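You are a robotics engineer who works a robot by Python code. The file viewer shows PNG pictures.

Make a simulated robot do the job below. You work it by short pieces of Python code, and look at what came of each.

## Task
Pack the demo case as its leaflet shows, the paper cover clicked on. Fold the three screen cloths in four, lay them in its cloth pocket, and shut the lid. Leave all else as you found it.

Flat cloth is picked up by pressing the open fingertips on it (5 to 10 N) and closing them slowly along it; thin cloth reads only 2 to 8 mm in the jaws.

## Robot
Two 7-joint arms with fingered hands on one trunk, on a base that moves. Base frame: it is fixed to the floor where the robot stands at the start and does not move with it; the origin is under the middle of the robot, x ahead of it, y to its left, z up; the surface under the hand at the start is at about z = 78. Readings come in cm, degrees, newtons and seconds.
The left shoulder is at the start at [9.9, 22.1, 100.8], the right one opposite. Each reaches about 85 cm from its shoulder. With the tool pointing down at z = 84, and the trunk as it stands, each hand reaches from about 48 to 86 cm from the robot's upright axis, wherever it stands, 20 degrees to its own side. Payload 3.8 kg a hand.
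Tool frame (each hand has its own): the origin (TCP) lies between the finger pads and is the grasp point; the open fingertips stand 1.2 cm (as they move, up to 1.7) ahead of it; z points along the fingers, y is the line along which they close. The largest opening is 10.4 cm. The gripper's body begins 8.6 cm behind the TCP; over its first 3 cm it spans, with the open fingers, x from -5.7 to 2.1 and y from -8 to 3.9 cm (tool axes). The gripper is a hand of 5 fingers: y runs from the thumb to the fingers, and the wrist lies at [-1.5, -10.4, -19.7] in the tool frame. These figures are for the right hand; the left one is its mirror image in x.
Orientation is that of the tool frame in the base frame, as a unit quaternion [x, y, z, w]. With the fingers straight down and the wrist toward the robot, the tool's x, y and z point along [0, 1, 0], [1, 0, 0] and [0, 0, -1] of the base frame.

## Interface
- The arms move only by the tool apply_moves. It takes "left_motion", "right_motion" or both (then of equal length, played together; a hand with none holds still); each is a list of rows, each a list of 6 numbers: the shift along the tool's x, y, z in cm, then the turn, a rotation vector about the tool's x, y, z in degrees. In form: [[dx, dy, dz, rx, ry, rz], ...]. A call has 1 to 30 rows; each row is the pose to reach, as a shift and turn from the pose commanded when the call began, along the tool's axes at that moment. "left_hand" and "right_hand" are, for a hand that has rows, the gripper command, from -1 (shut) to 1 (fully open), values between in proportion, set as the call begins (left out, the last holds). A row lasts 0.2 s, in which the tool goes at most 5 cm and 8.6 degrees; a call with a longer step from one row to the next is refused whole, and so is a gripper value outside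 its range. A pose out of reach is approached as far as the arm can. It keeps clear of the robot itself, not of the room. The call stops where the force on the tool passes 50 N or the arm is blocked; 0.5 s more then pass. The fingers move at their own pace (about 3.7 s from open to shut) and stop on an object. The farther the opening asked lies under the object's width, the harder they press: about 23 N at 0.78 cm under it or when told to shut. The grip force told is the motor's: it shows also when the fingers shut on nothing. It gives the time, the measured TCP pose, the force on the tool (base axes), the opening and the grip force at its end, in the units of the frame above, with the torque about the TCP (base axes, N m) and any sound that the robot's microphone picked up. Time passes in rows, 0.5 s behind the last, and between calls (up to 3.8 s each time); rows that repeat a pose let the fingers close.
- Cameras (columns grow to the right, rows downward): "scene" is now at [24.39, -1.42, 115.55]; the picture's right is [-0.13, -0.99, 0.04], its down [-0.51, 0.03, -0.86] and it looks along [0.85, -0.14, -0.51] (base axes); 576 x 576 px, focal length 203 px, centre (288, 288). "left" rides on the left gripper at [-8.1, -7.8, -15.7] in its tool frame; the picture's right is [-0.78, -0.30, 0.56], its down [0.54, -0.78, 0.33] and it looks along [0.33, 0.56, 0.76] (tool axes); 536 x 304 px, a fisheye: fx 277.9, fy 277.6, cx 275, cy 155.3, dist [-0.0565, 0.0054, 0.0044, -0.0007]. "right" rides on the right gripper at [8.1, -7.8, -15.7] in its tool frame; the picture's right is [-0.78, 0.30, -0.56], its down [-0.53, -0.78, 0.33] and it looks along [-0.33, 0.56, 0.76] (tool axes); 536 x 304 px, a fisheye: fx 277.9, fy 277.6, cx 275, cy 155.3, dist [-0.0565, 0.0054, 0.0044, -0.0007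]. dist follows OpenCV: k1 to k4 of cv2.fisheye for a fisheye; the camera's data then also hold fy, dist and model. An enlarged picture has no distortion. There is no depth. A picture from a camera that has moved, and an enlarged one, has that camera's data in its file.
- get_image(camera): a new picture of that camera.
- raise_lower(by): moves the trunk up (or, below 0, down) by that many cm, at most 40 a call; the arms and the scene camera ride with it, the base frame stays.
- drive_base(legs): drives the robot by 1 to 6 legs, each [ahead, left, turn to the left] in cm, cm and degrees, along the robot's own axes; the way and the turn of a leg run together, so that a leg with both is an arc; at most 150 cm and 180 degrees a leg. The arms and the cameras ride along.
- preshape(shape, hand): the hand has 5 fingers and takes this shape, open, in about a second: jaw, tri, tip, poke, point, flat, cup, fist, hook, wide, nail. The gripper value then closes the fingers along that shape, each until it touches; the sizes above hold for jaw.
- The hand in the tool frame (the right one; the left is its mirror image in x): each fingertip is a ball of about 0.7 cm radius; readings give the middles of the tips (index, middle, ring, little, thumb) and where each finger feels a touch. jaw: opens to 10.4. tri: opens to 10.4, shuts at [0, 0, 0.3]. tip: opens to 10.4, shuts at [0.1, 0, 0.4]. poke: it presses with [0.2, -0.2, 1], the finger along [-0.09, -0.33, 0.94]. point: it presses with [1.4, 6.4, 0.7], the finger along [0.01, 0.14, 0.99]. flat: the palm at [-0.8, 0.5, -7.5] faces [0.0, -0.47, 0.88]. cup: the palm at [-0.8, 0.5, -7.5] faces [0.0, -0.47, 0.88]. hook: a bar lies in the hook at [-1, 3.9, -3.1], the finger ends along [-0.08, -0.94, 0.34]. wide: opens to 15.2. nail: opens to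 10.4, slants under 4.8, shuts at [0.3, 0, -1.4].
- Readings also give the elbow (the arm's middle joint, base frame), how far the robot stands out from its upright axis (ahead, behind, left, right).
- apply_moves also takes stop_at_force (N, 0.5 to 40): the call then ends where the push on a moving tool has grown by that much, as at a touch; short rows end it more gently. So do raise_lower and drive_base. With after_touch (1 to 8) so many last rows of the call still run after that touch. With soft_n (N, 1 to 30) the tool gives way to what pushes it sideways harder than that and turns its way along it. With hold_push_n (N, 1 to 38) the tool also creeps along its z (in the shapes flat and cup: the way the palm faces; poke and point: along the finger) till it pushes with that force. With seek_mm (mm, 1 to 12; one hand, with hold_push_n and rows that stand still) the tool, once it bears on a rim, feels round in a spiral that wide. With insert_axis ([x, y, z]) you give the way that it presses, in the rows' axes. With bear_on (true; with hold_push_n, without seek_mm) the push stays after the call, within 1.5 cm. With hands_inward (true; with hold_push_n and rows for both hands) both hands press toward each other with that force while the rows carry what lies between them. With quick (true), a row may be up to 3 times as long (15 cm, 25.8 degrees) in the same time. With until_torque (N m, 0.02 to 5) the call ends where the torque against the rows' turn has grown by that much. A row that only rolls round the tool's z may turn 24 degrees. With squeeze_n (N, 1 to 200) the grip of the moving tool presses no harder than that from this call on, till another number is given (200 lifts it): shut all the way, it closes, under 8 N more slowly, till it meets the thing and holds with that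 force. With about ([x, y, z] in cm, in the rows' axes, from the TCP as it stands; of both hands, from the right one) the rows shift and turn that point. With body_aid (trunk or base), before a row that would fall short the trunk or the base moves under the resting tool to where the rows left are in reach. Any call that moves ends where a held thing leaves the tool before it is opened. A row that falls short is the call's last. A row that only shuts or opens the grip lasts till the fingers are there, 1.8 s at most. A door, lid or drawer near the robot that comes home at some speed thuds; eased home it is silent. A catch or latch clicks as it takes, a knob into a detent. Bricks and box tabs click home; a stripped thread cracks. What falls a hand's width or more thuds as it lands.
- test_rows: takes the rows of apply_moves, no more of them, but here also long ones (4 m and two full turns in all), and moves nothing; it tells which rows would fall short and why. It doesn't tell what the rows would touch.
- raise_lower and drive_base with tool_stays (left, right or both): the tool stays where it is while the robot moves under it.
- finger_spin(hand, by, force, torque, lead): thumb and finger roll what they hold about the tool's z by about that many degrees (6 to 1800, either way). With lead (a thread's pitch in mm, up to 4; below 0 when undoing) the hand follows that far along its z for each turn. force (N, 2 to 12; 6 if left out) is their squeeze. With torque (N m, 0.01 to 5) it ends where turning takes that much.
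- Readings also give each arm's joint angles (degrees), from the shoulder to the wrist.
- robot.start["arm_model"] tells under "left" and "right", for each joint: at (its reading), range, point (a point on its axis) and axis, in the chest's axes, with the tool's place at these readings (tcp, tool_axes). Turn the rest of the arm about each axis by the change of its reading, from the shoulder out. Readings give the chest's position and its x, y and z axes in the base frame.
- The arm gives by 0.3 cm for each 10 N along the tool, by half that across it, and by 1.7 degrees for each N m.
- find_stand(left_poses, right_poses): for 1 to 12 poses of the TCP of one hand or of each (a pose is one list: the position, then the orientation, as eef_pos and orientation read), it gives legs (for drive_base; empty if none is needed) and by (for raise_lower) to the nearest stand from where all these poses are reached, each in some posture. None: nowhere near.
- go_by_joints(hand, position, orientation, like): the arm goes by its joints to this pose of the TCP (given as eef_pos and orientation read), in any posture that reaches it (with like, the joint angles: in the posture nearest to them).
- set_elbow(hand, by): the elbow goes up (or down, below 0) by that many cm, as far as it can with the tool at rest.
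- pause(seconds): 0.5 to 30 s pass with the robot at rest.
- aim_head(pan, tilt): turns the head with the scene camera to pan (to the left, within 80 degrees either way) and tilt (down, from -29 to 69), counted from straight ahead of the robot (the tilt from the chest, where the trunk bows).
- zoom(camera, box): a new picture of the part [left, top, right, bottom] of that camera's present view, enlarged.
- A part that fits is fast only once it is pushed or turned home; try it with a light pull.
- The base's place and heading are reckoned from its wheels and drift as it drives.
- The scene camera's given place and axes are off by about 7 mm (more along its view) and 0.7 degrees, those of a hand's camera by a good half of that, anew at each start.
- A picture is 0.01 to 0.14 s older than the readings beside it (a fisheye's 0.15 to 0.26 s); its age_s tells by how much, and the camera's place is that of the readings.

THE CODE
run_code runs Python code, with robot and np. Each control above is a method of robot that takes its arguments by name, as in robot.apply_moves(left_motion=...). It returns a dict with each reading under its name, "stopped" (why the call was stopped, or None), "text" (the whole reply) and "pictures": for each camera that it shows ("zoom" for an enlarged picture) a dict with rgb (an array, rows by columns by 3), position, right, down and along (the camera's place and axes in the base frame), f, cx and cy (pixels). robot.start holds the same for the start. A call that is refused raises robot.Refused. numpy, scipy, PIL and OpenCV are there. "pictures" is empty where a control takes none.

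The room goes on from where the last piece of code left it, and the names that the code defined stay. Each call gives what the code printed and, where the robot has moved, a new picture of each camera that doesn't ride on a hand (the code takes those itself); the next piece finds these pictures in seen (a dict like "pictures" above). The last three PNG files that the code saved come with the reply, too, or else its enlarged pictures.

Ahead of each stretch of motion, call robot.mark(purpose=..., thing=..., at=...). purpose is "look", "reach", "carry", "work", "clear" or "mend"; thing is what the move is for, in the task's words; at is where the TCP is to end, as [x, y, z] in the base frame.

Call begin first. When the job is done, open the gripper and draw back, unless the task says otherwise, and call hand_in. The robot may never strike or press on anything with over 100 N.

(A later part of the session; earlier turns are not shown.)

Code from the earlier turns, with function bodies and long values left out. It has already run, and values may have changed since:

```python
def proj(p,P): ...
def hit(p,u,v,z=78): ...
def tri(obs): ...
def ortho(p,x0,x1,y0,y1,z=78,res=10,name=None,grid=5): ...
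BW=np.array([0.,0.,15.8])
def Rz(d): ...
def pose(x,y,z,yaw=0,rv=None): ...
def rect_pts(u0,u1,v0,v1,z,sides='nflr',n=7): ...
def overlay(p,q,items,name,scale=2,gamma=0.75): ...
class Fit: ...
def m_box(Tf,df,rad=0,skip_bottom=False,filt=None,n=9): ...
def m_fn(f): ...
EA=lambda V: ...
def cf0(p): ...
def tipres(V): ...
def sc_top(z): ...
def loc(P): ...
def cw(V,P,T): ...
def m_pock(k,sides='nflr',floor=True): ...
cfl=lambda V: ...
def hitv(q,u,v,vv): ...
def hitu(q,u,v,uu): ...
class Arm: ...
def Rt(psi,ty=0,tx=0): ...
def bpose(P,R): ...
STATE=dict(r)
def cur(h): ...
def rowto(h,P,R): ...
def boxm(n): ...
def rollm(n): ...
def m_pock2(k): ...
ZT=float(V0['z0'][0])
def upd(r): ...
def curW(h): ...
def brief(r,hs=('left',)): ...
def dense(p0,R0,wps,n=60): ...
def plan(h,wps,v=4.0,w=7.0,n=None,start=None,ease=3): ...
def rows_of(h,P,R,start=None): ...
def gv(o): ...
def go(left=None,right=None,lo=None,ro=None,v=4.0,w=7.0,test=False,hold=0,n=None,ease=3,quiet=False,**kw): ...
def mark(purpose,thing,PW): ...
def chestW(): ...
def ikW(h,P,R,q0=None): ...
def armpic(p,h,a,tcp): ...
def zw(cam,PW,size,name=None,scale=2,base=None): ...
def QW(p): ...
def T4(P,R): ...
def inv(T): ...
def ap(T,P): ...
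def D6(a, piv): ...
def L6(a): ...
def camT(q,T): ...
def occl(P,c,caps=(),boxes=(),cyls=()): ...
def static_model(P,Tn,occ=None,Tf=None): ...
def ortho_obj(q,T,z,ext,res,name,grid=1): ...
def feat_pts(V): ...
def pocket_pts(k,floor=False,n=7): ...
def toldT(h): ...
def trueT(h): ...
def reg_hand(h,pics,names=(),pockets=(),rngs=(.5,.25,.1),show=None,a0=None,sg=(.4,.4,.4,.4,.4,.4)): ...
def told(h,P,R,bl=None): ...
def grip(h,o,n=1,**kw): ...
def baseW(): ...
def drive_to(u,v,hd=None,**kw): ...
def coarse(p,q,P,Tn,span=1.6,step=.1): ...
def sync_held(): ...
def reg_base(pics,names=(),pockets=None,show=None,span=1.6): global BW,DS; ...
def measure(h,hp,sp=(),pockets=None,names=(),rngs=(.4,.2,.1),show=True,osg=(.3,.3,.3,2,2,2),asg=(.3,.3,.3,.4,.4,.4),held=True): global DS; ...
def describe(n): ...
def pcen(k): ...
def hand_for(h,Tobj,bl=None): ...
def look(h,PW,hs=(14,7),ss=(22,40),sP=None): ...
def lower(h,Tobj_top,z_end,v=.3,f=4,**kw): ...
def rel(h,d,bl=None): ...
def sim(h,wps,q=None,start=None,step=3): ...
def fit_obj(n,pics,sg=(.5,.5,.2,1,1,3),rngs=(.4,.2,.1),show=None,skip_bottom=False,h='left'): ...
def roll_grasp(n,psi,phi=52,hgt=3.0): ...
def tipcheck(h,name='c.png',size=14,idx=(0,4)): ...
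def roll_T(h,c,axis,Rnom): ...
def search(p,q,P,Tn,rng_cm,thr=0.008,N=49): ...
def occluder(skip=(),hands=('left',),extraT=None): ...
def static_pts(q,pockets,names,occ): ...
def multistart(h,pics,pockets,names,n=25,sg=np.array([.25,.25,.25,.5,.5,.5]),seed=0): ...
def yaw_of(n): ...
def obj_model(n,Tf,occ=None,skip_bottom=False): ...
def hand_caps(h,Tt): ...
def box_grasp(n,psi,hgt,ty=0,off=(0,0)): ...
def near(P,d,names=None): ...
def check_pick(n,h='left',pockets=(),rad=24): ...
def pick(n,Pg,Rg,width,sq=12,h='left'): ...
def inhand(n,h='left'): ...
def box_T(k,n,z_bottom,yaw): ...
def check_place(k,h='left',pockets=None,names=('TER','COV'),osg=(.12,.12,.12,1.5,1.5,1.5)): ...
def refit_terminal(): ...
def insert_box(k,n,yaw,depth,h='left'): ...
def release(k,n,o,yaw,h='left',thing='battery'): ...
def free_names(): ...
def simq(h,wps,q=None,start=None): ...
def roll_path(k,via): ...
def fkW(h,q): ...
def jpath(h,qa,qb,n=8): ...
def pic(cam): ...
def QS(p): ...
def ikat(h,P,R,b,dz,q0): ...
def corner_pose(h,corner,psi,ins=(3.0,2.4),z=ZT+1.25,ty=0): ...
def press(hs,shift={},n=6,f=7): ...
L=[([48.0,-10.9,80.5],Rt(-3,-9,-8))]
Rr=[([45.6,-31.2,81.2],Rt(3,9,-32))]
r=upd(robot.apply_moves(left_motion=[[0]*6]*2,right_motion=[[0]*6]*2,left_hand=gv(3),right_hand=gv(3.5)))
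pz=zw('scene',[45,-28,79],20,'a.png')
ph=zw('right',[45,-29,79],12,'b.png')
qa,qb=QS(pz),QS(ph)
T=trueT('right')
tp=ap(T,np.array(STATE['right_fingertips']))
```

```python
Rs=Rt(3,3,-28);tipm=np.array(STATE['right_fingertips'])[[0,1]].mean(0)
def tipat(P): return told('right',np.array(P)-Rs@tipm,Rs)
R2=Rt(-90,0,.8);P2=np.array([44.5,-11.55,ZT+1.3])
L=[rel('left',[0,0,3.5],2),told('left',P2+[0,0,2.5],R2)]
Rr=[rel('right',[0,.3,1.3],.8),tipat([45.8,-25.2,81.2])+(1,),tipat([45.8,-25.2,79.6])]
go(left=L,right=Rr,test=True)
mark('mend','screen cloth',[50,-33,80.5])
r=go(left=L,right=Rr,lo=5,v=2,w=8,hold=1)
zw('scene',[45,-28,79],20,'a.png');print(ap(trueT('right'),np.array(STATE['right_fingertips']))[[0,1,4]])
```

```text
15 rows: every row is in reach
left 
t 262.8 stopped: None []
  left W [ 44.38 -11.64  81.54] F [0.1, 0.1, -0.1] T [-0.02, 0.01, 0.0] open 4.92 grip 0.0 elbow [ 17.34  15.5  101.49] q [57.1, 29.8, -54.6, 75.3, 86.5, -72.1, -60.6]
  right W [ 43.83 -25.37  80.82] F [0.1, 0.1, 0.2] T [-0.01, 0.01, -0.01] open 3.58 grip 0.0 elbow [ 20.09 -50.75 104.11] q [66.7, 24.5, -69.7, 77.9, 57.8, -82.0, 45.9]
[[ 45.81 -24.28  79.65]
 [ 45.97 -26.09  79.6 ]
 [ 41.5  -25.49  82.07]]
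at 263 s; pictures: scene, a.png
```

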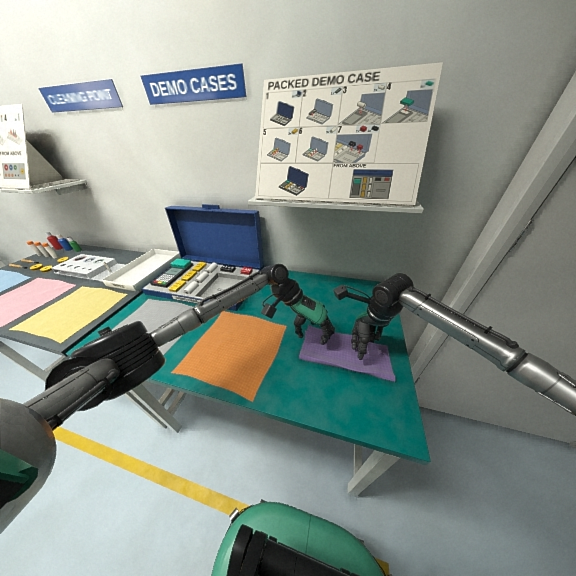

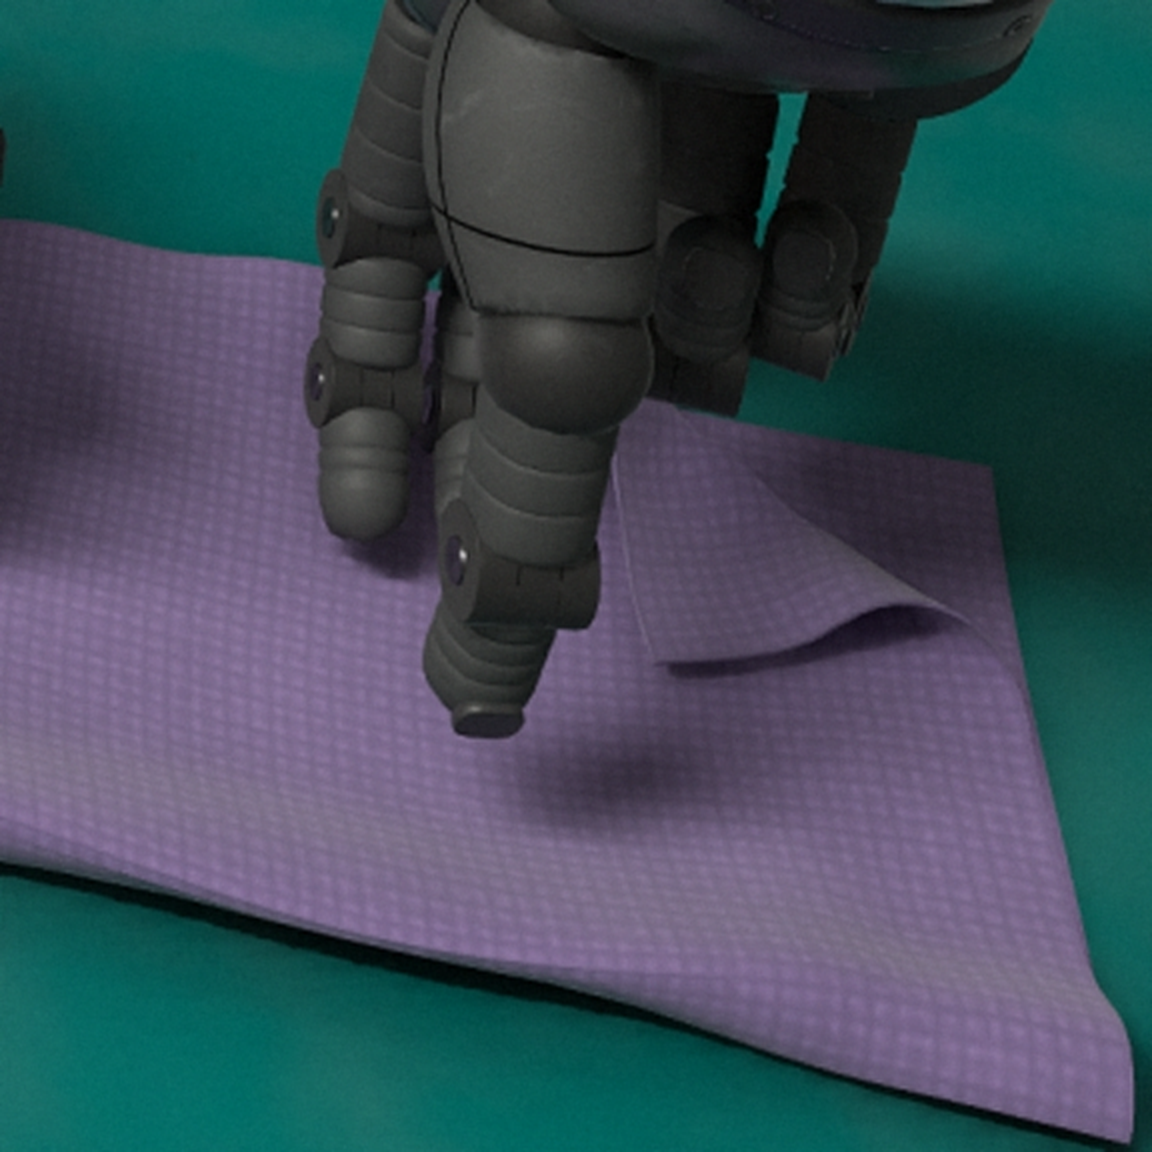

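```python
Rr=[tipat([46.6,-27.6,79.45])+(1,),tipat([51.2,-33.2,79.5])+(1.2,),tipat([52.5,-35.5,82.5])]
r=go(right=Rr,v=1.0,hold=1)
pz=zw('scene',[45,-24,79],30,'a.png');
```

```text
t 266.5 stopped: None []
  right W [ 50.47 -35.7   83.67] F [0.0, 0.1, 0.1] T [0.0, -0.01, -0.01] open 3.58 grip 0.1 elbow [ 20.8  -52.31 107.12] q [72.2, 27.6, -65.9, 62.2, 64.1, -80.6, 27.3]
at 267 s; pictures: scene, a.png
```

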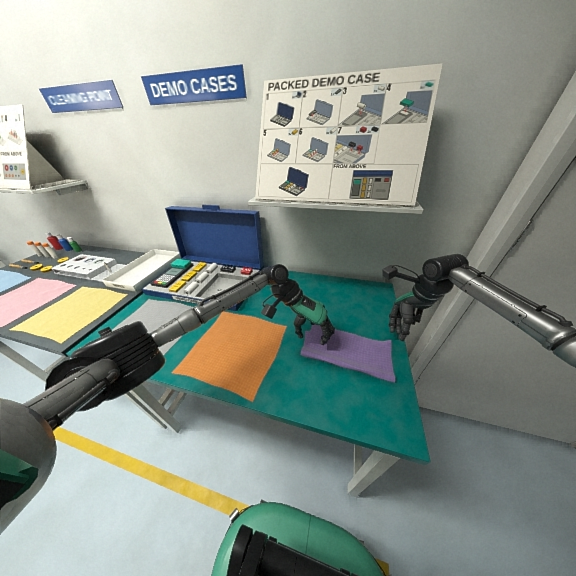

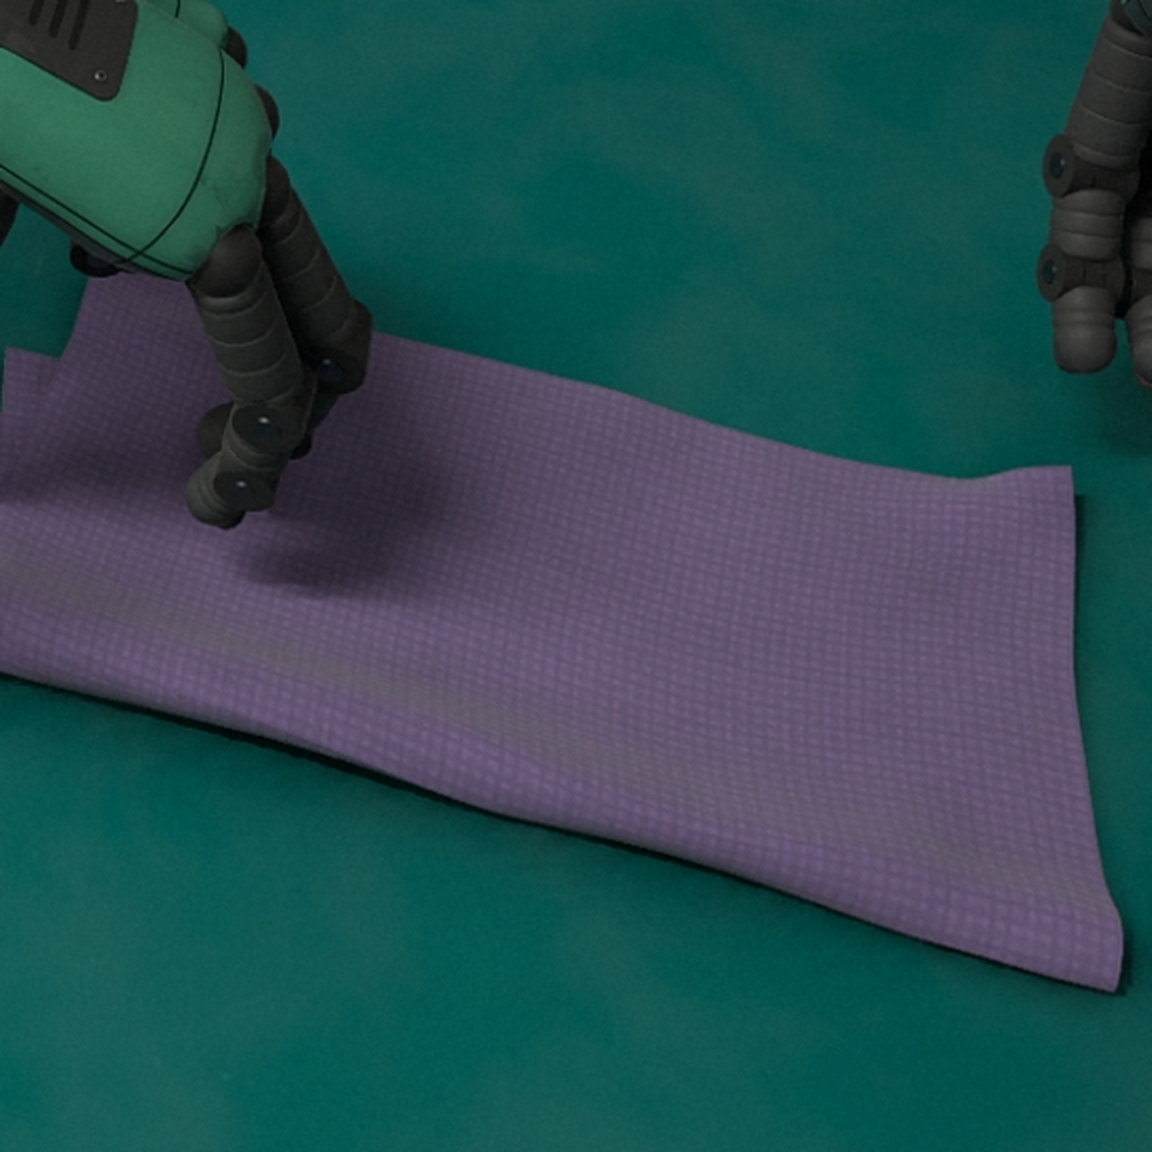

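```python
pz=zw('scene',[45,-21,79],40);ortho(QS(pz),34,58,-40,-3,ZT+.4,28,'a.png',1)
ph=zw('left',[45,-12,79],16,'b.png');ortho(QS(ph),34,58,-40,-3,ZT+.4,28,'c.png',1);
```

```text
at 267 s; pictures: a.png, b.png, c.png
```

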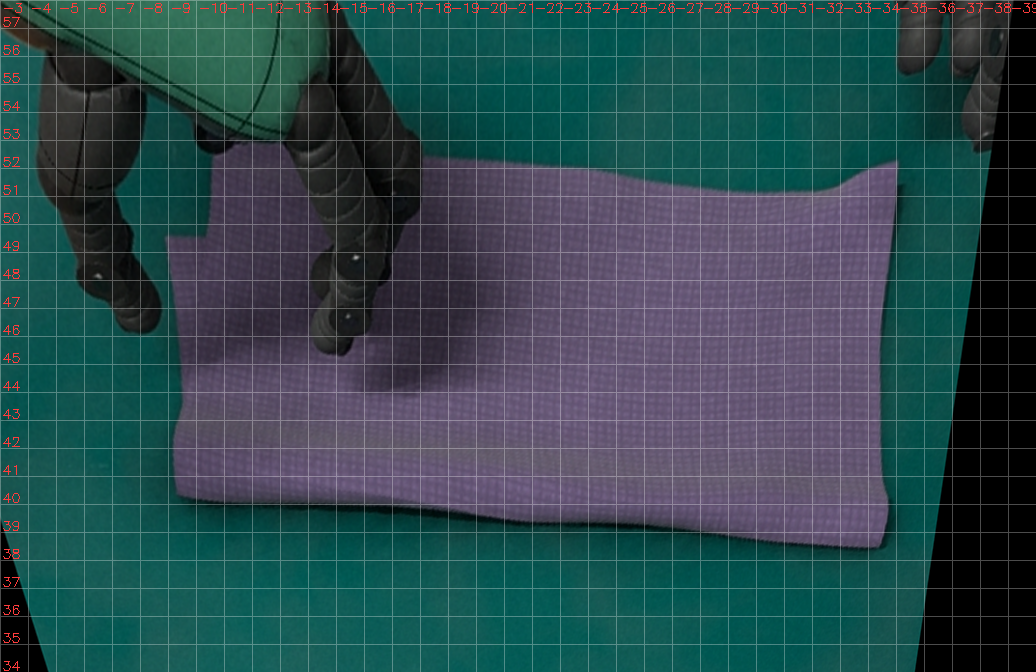

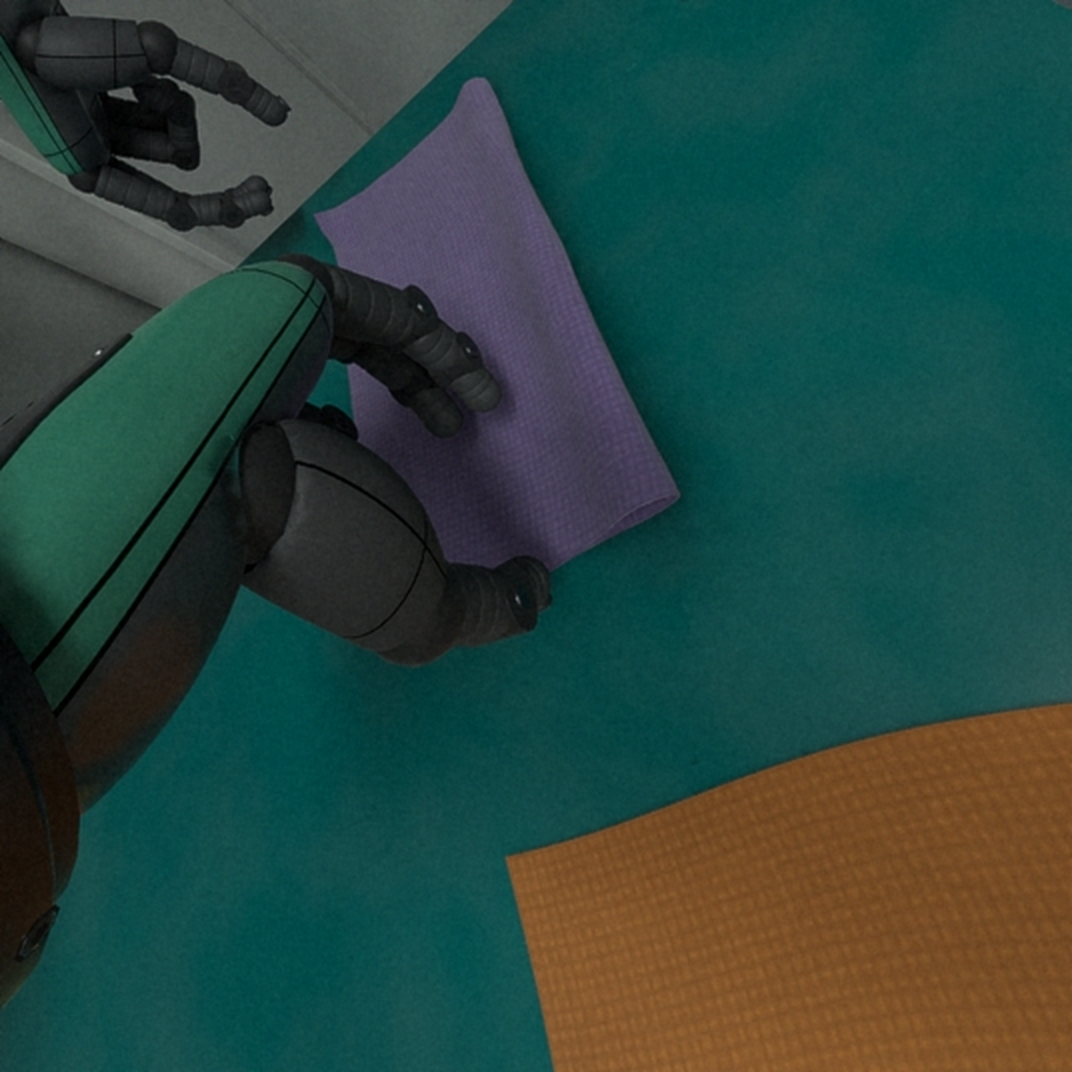

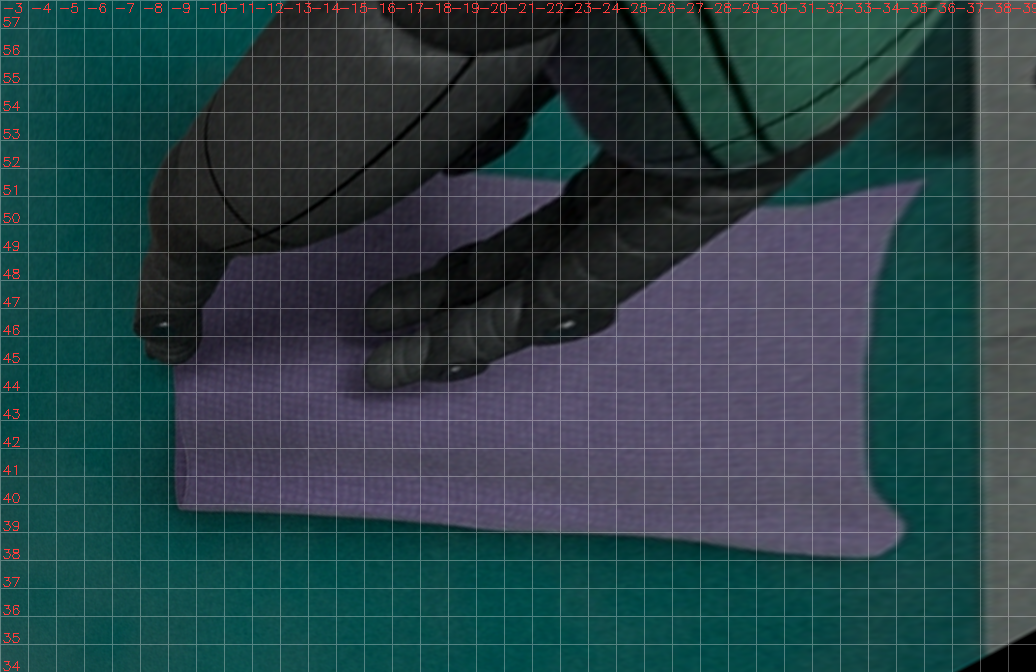

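```python
Rd=Rt(-90,0,-10);tl=np.array(STATE['left_fingertips'])[[0,1]].mean(0)
def ltip(P): return told('left',np.array(P)-Rd@tl,Rd)
mark('mend','screen cloth',[43.5,-11,80])
r=go(left=[ltip([46.3,-14.3,80.2])+(.5,),ltip([46.3,-14.3,78.9])],v=.5,w=4,stop_at_force=1.2)
print(ap(trueT('left'),np.array(STATE['left_fingertips']))[[0,1,4]])
r=go(left=[rel('left',[-1.6,0.3,0])],v=.4,ease=2,hold=1)
pz=zw('scene',[45,-21,79],40);ortho(QS(pz),34,58,-40,-3,ZT+.4,28,'a.png',1);
```

```text
t 269.2 stopped: stopped in row 9 (left hand): the force on the tool changed by as much as was asked; the commanded pose now lies on the row's line, as far along as the tool got []
  left W [ 46.18 -11.22  79.59] F [-0.1, 0.1, 0.1] T [-0.04, 0.02, 0.01] open 4.92 grip 0.1 elbow [ 19.41  12.51 102.71] q [62.0, 24.0, -60.0, 67.2, 78.8, -74.5, -58.2]
[[ 45.37 -14.28  78.9 ]
 [ 47.23 -14.21  78.96]
 [ 46.23  -7.8   80.2 ]]
t 270.8 stopped: None []
  left W [ 44.61 -10.92  79.56] F [0.8, 0.4, 1.6] T [-0.08, 0.02, 0.02] open 5.02 grip 0.0 elbow [ 18.48  14.03 102.19] q [60.1, 27.0, -59.8, 73.0, 78.3, -74.2, -55.6]
at 271 s; pictures: scene, a.png
```

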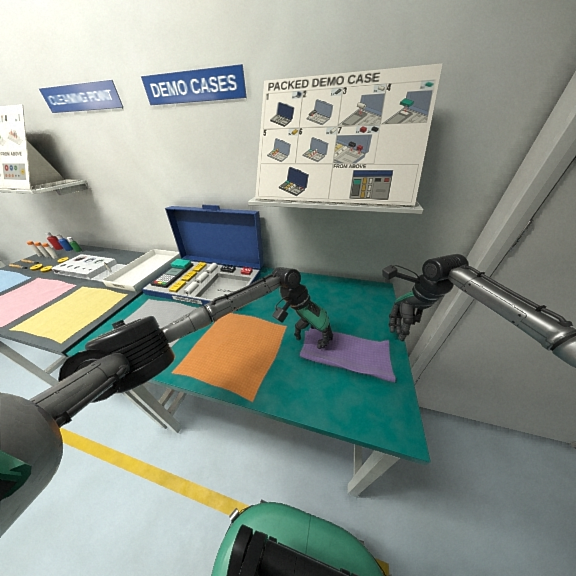

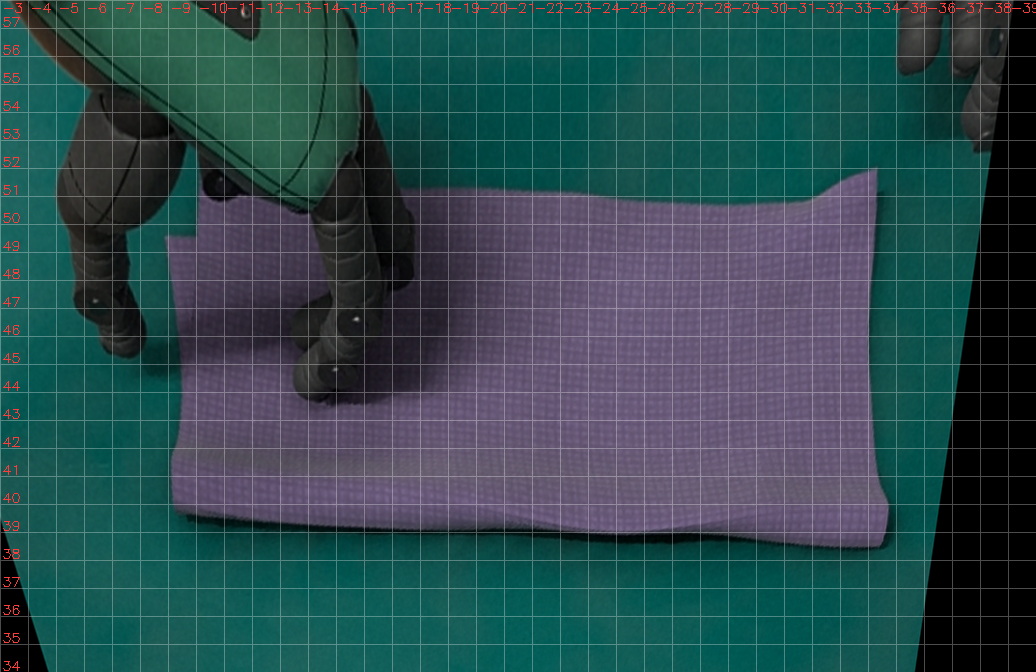

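```python
R2=Rt(-90,0,1.5);P2=np.array([44.3,-11.5,ZT+1.35])
r=go(left=[rel('left',[-1.6,0.1,0],.15),rel('left',[-1.6,0.1,1.3],.5),told('left',P2+[0,0,1.1],R2)],v=.5,w=4,ease=2,hold=1)
pz=zw('scene',[45,-21,79],40);ortho(QS(pz),34,58,-40,-3,ZT+.4,28,'a.png',1);print(ap(trueT('left'),np.array(STATE['left_fingertips']))[[0,1,4]]);zw('left',[45,-12,79],10,'b.png');
```

```text
t 273.3 stopped: None []
  left W [ 44.16 -11.59  80.28] F [0.0, 0.0, -0.1] T [-0.01, -0.01, 0.02] open 4.98 grip 0.1 elbow [ 16.96  15.22 100.88] q [55.4, 29.3, -53.8, 74.2, 86.3, -71.3, -62.2]
[[ 43.33 -14.68  80.25]
 [ 45.2  -14.7   80.25]
 [ 44.21  -8.18  80.24]]
at 273 s; pictures: scene, a.png, b.png
```

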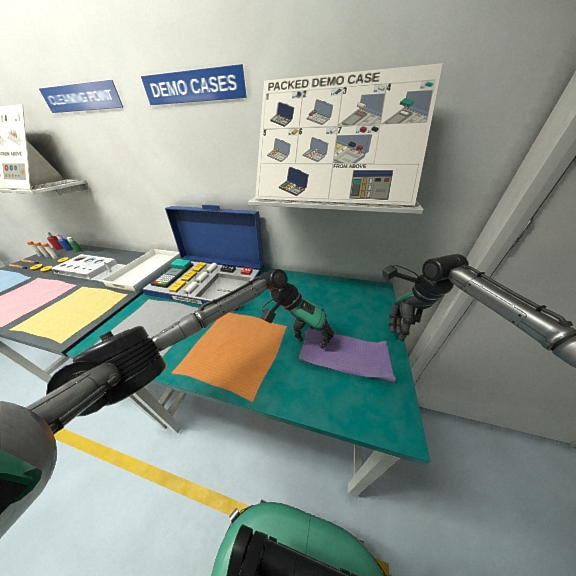

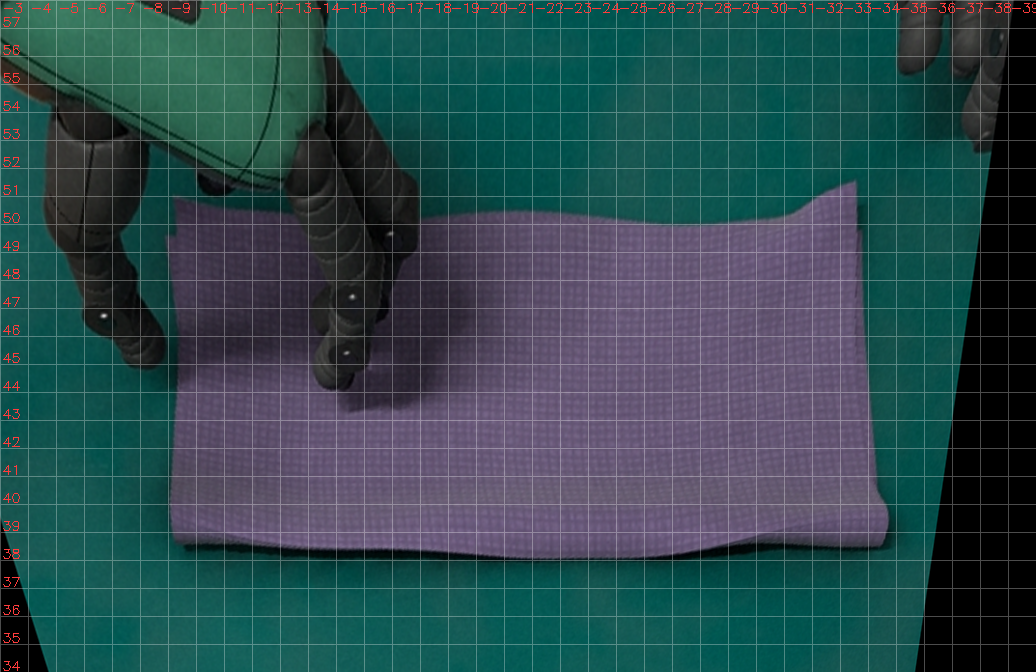

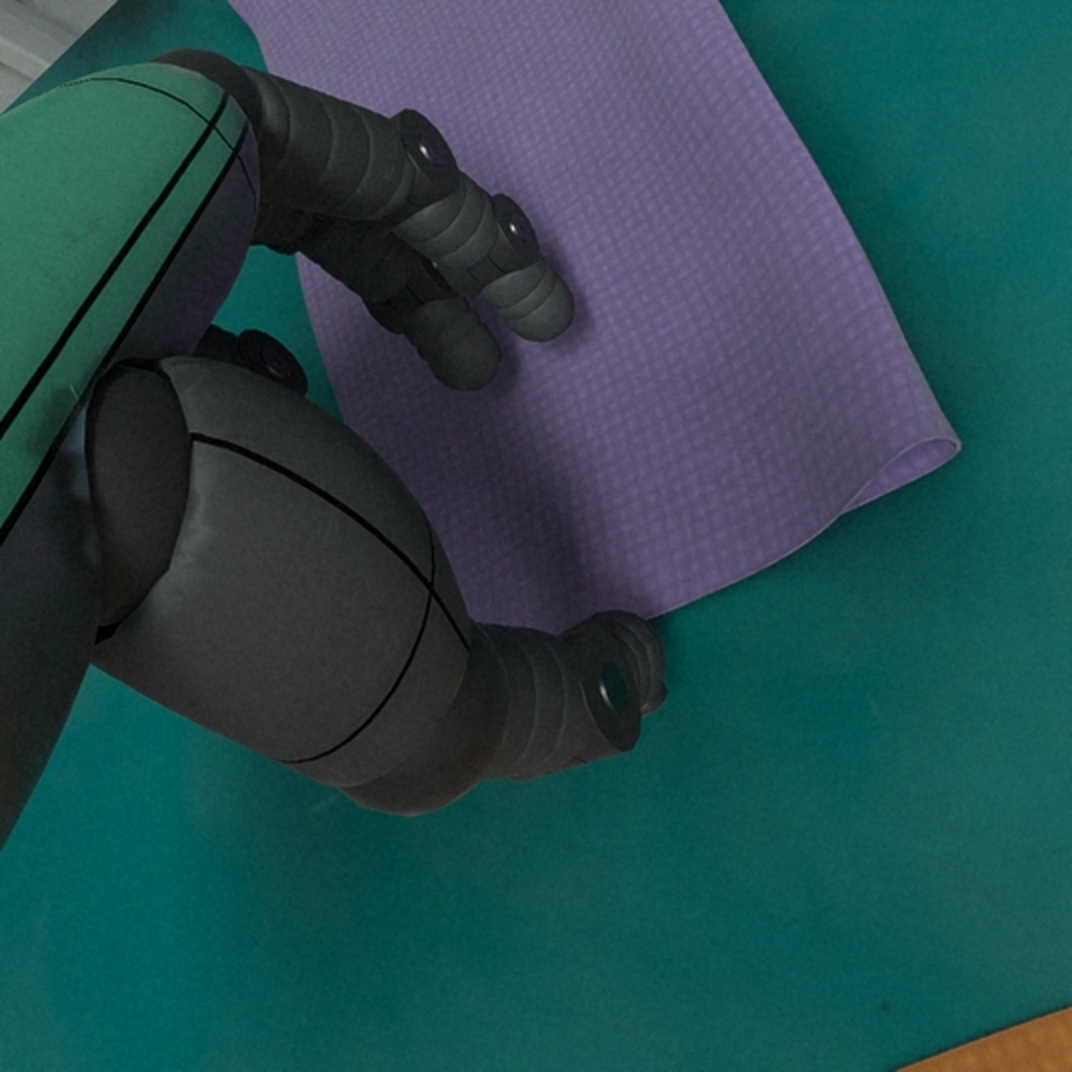

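```python
mark('work','screen cloth',[44.3,-12,79.3])
r=press(('left',),{'left':[0.1,-.3,-.5]},n=6,f=6)
print(ap(trueT('left'),np.array(STATE['left_fingertips']))[[0,1,4]])
def lever(h):
    R=Rz(BW[2])@curW(h)[1];F=R.T@np.array(STATE[h+'_force']);T=R.T@np.array(STATE[h+'_ft_torque'])*100
    y=(T[0]+1.15*F[1])/F[2];print(h,'F tool',F.round(1),'load centre y',round(y,2));return y
lever('left')
```

```text
t 274.6 stopped: None [('left_mean force', [-0.07, 0.22, 2.97]), ('left_touch', [None, None, None, None, [-0.42, -3.76, 1.23]]), ('right_mean force', [-0.08, 0.05, 0.05])]
  left W [ 44.32 -11.92  79.03] F [-0.4, 0.3, 6.3] T [0.22, 0.09, 0.02] open 5.04 grip 0.1 elbow [ 17.04  14.54 100.61] q [55.0, 27.9, -54.3, 72.0, 85.6, -70.4, -63.4]
[[ 43.5  -15.01  78.99]
 [ 45.37 -15.03  78.98]
 [ 44.38  -8.51  79.  ]]
left F tool [-0.3 -0.3 -6.3] load centre y -3.69
at 275 s; pictures: scene
```

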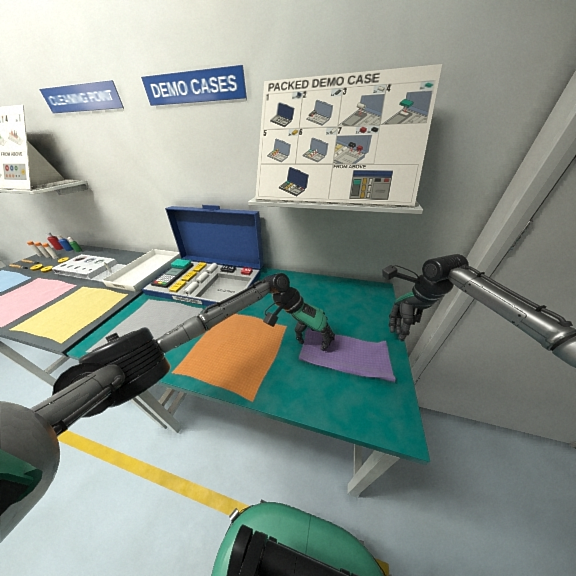

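```python
r=upd(robot.apply_moves(left_motion=[[0,0,0,1.0,0,0]]*2,hold_push_n=6));brief(r);y=lever('left')
r=upd(robot.apply_moves(left_motion=[[0]*6]*3,left_hand=-1,hold_push_n=6,squeeze_n=200));brief(r)
zw('scene',[44,-15,80],24,'a.png');zw('left',[44.5,-12,79],10,'b.png');print(r['left_fingertips'])
```

```text
t 275.3 stopped: None [('left_touch', [None, None, None, None, [-0.24, -3.71, 1.21]])]
  left W [ 44.27 -11.91  79.02] F [0.6, -0.3, 4.4] T [-0.04, 0.01, 0.03] open 5.0 grip 0.0 elbow [ 17.04  14.54 100.61] q [55.1, 28.0, -54.5, 72.2, 85.3, -70.5, -63.0]
left F tool [ 0.5  0.5 -4.4] load centre y 0.68
t 279.0 stopped: None [('left_mean force', [-0.48, 0.11, 5.75]), ('right_mean force', [-0.05, 0.04, 0.01])]
  left W [ 44.25 -11.96  79.14] F [-0.4, -0.2, 5.9] T [0.0, 0.03, -0.03] open 0.0 grip 23.2 elbow [ 17.07  14.64 100.61] q [55.2, 28.0, -54.5, 72.4, 85.1, -70.6, -62.6]
[[-0.9, -0.14, 0.28], [0.93, -0.15, 0.41], [2.5, -0.57, -6.31], [3.59, -0.72, -6.93], [0.07, -0.82, 0.24]]
at 281 s; pictures: scene, a.png, b.png
```

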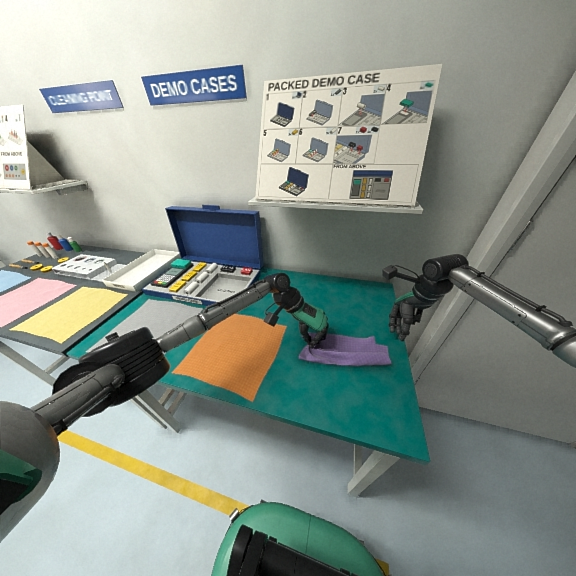

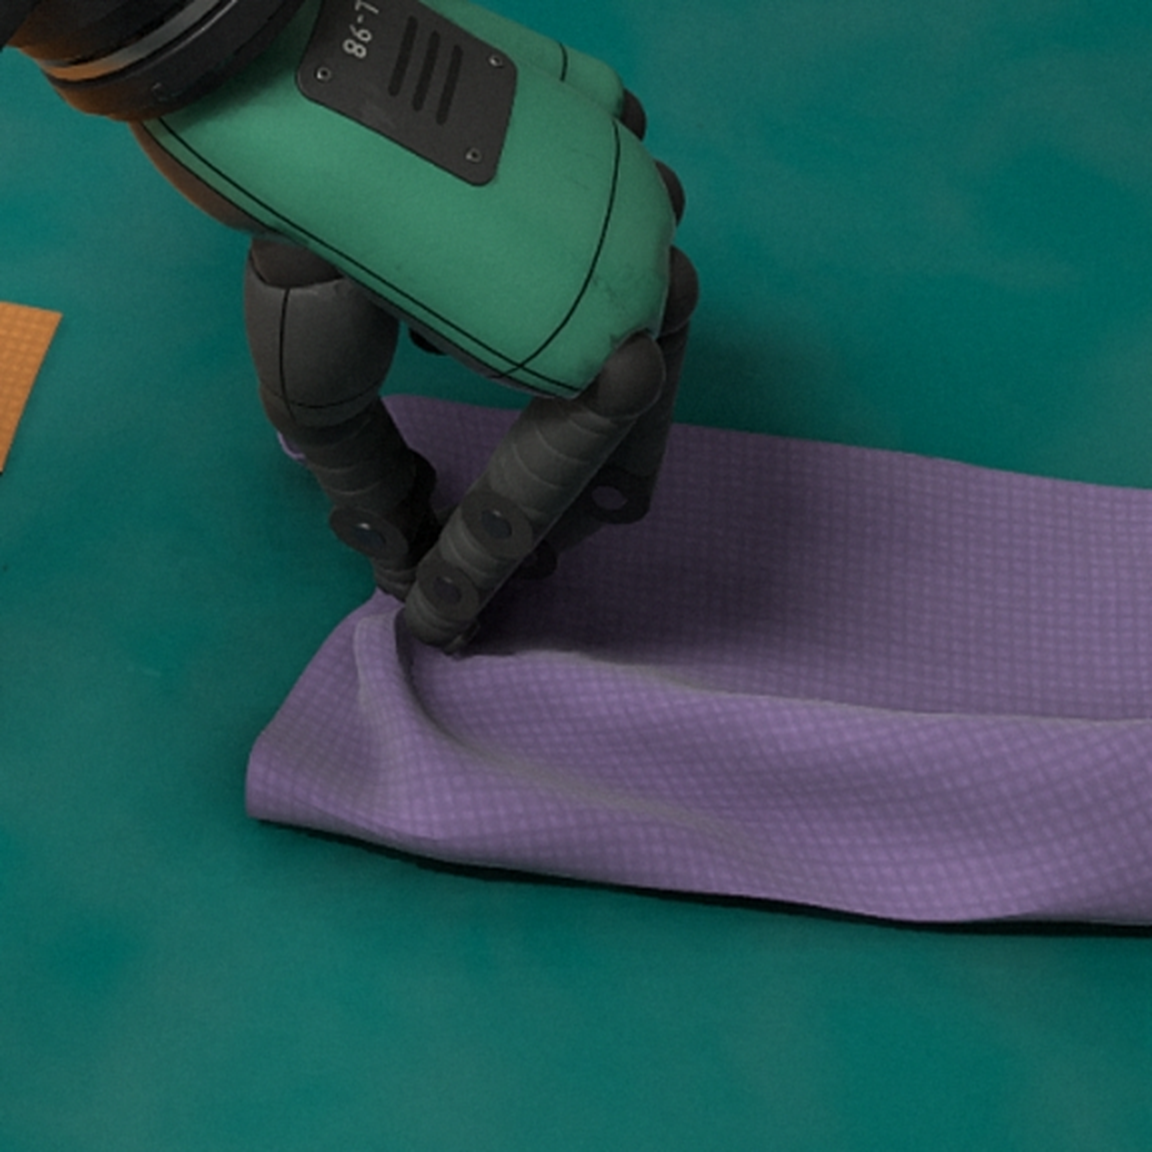

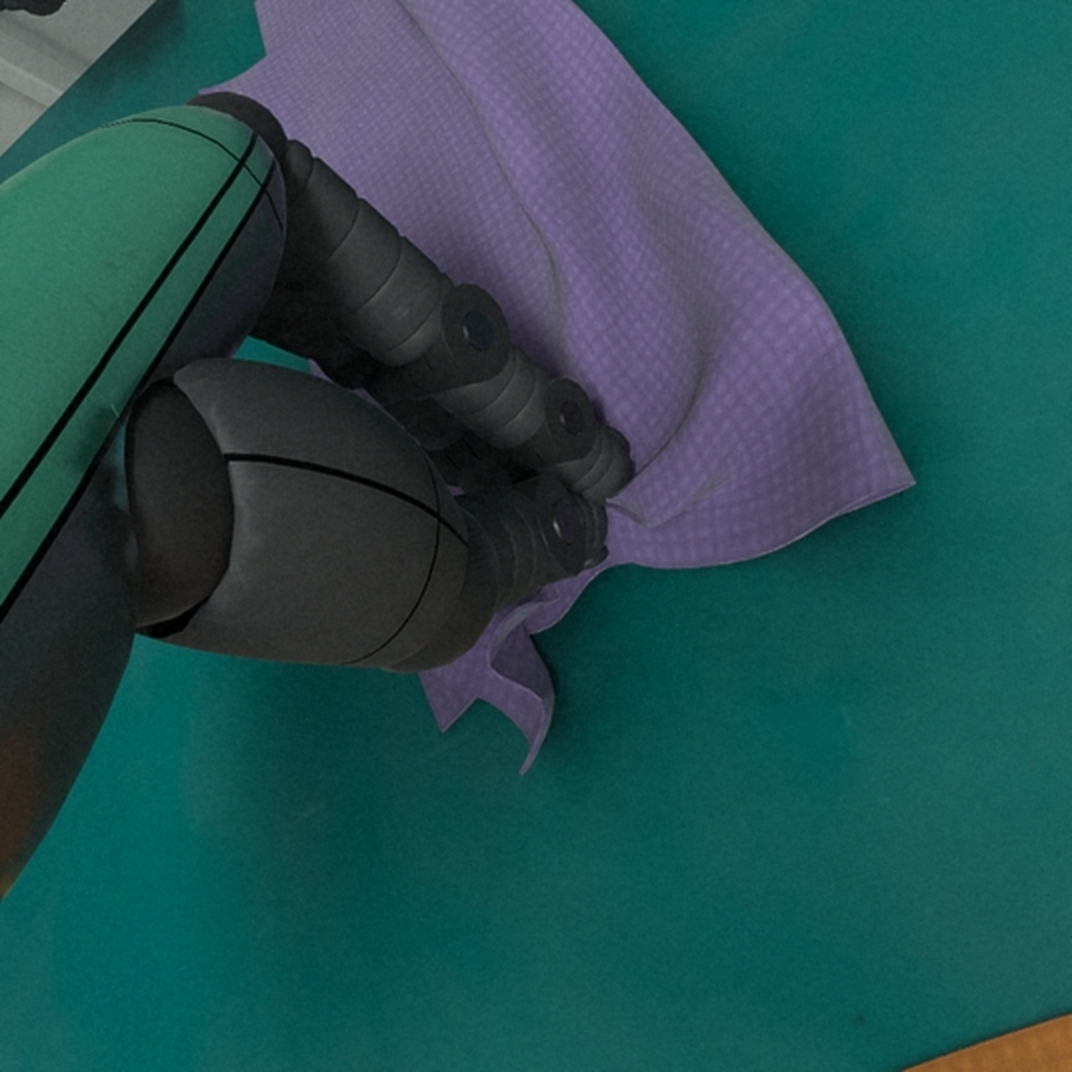

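```python
pz=zw('scene',[45,-21,79],40,'b.png');ortho(QS(pz),34,58,-40,-3,ZT+.4,28,'a.png',1);zw('right',[45,-18,79],22,'c.png');
```

```text
at 284 s; pictures: b.png, a.png, c.png
```

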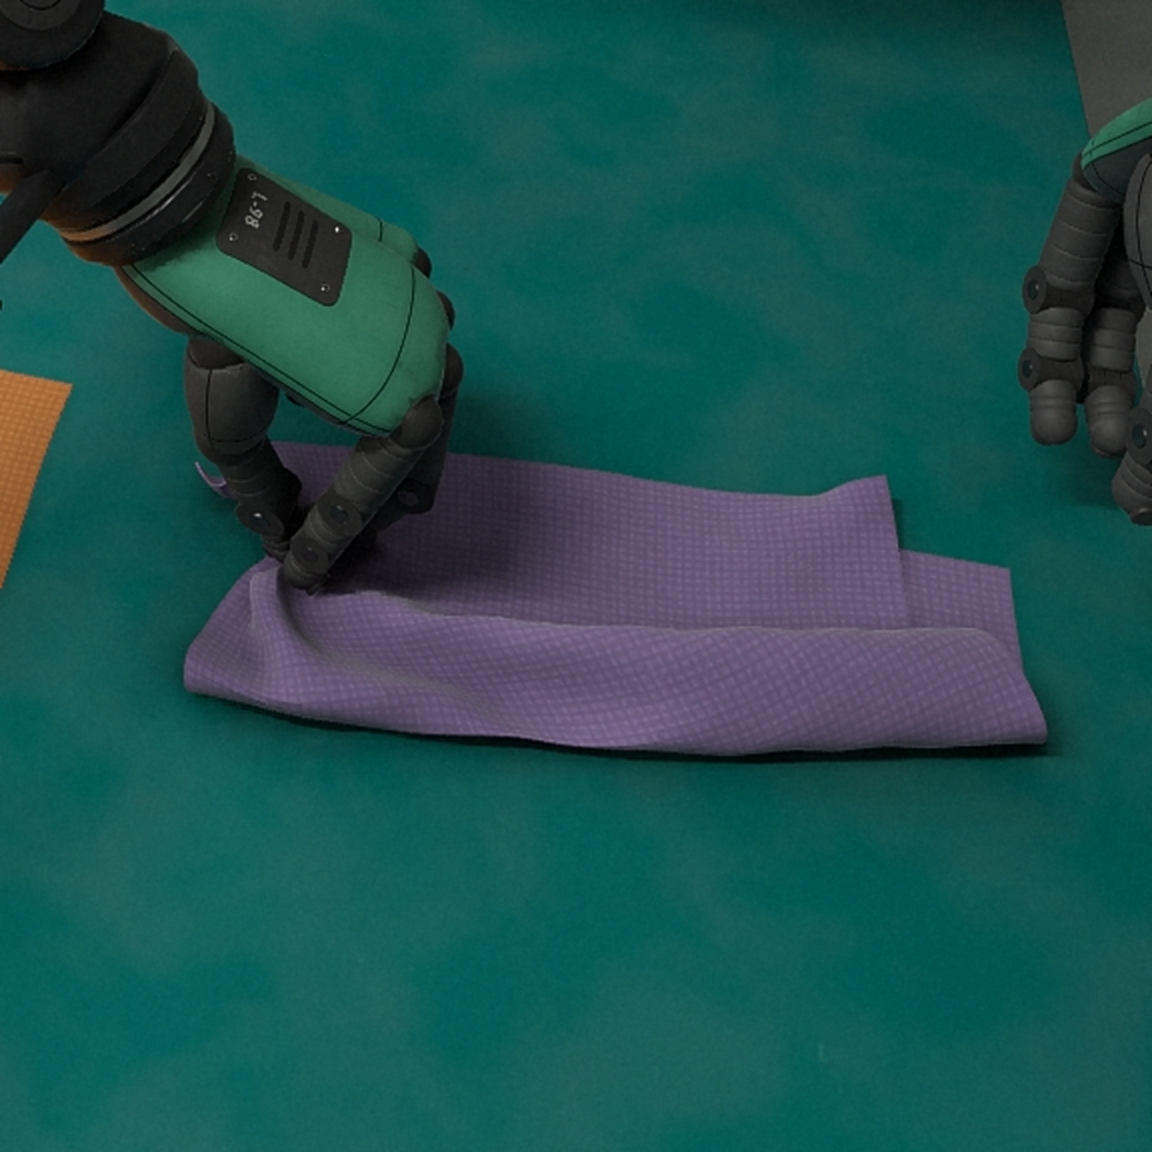

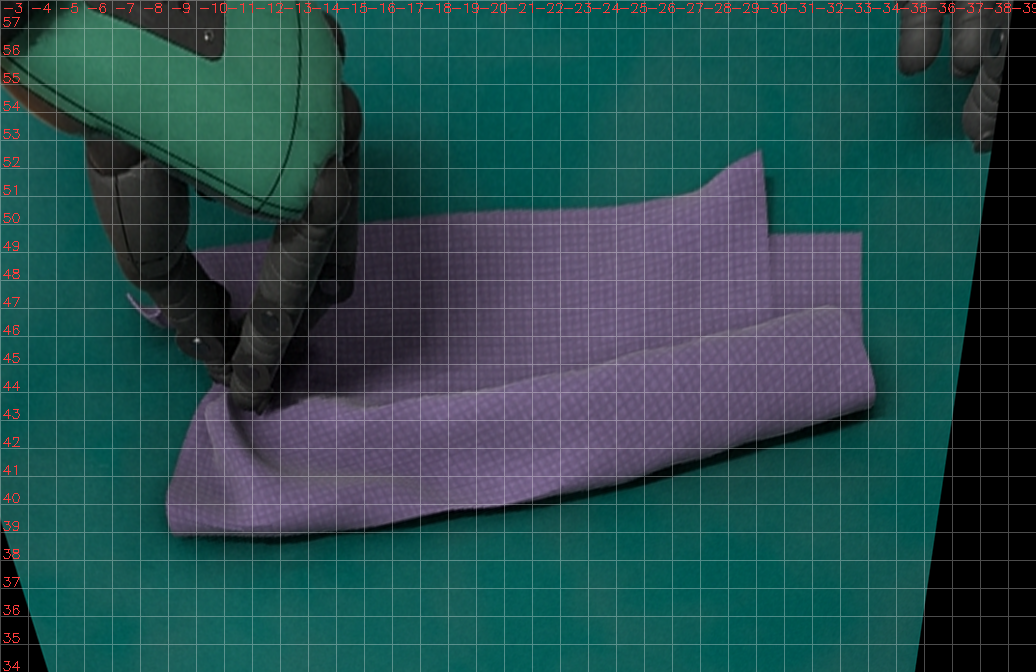

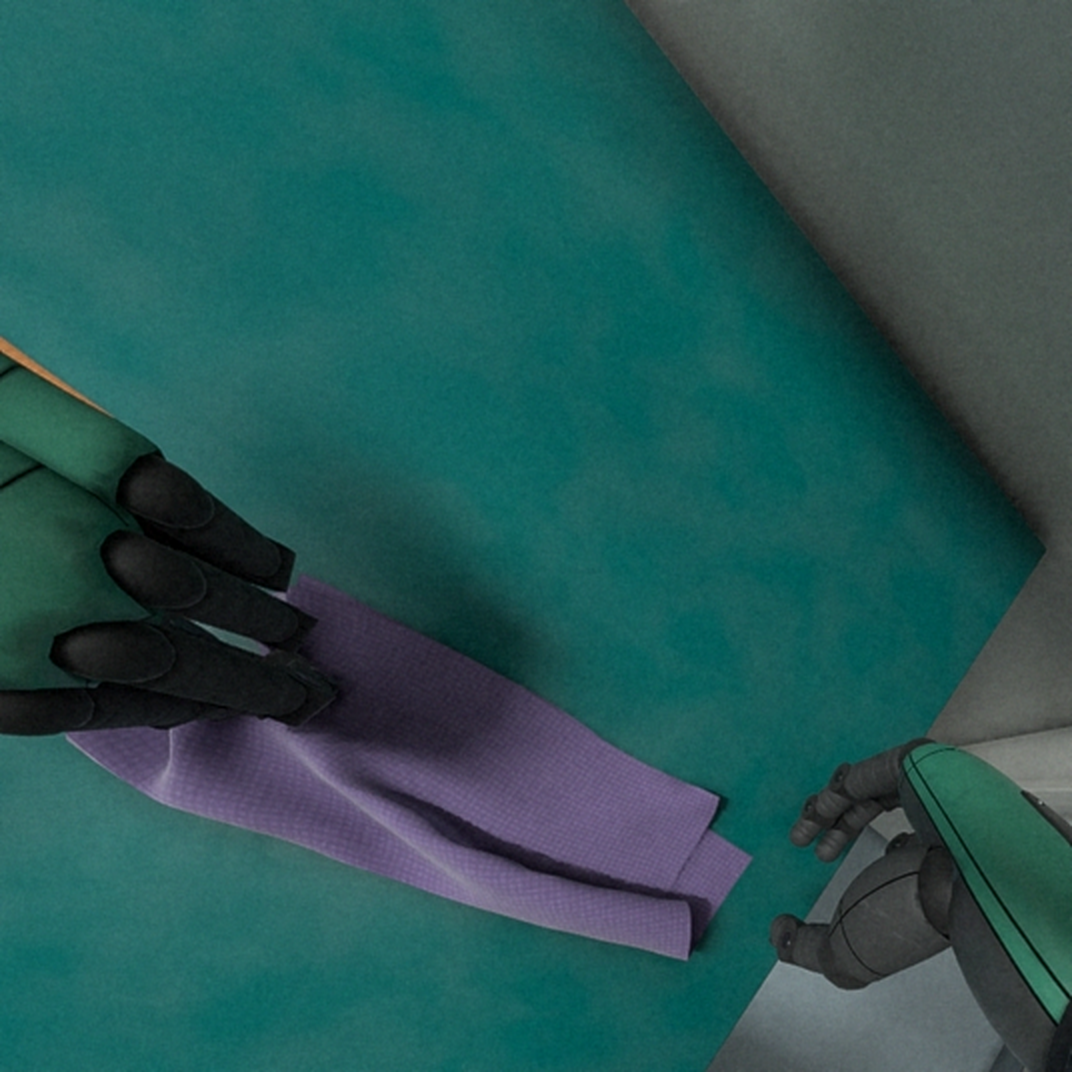

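```python
mark('mend','screen cloth',[44.3,-12,79.3])
r=upd(robot.apply_moves(left_motion=[[0,0,0,.6,0,0]]*9,left_hand=gv(5.0)));brief(r);lever('left')
pz=zw('scene',[45,-21,79],40,'b.png');ortho(QS(pz),34,58,-40,-3,ZT+.4,28,'a.png',1);zw('left',[44.5,-12,79],10,'c.png');
```

```text
t 286.6 stopped: None [('left_mean force', [-0.12, 0.23, 3.93]), ('right_mean force', [0.03, 0.09, -0.05])]
  left W [ 44.26 -12.05  79.05] F [0.5, -1.0, 4.3] T [-0.17, -0.07, 0.01] open 4.92 grip 0.0 elbow [ 17.16  14.51 100.6 ] q [55.3, 27.7, -54.6, 72.1, 85.0, -70.7, -62.7]
left F tool [ 0.2  1.1 -4.3] load centre y 3.95
at 287 s; pictures: scene, b.png, a.png, c.png
```

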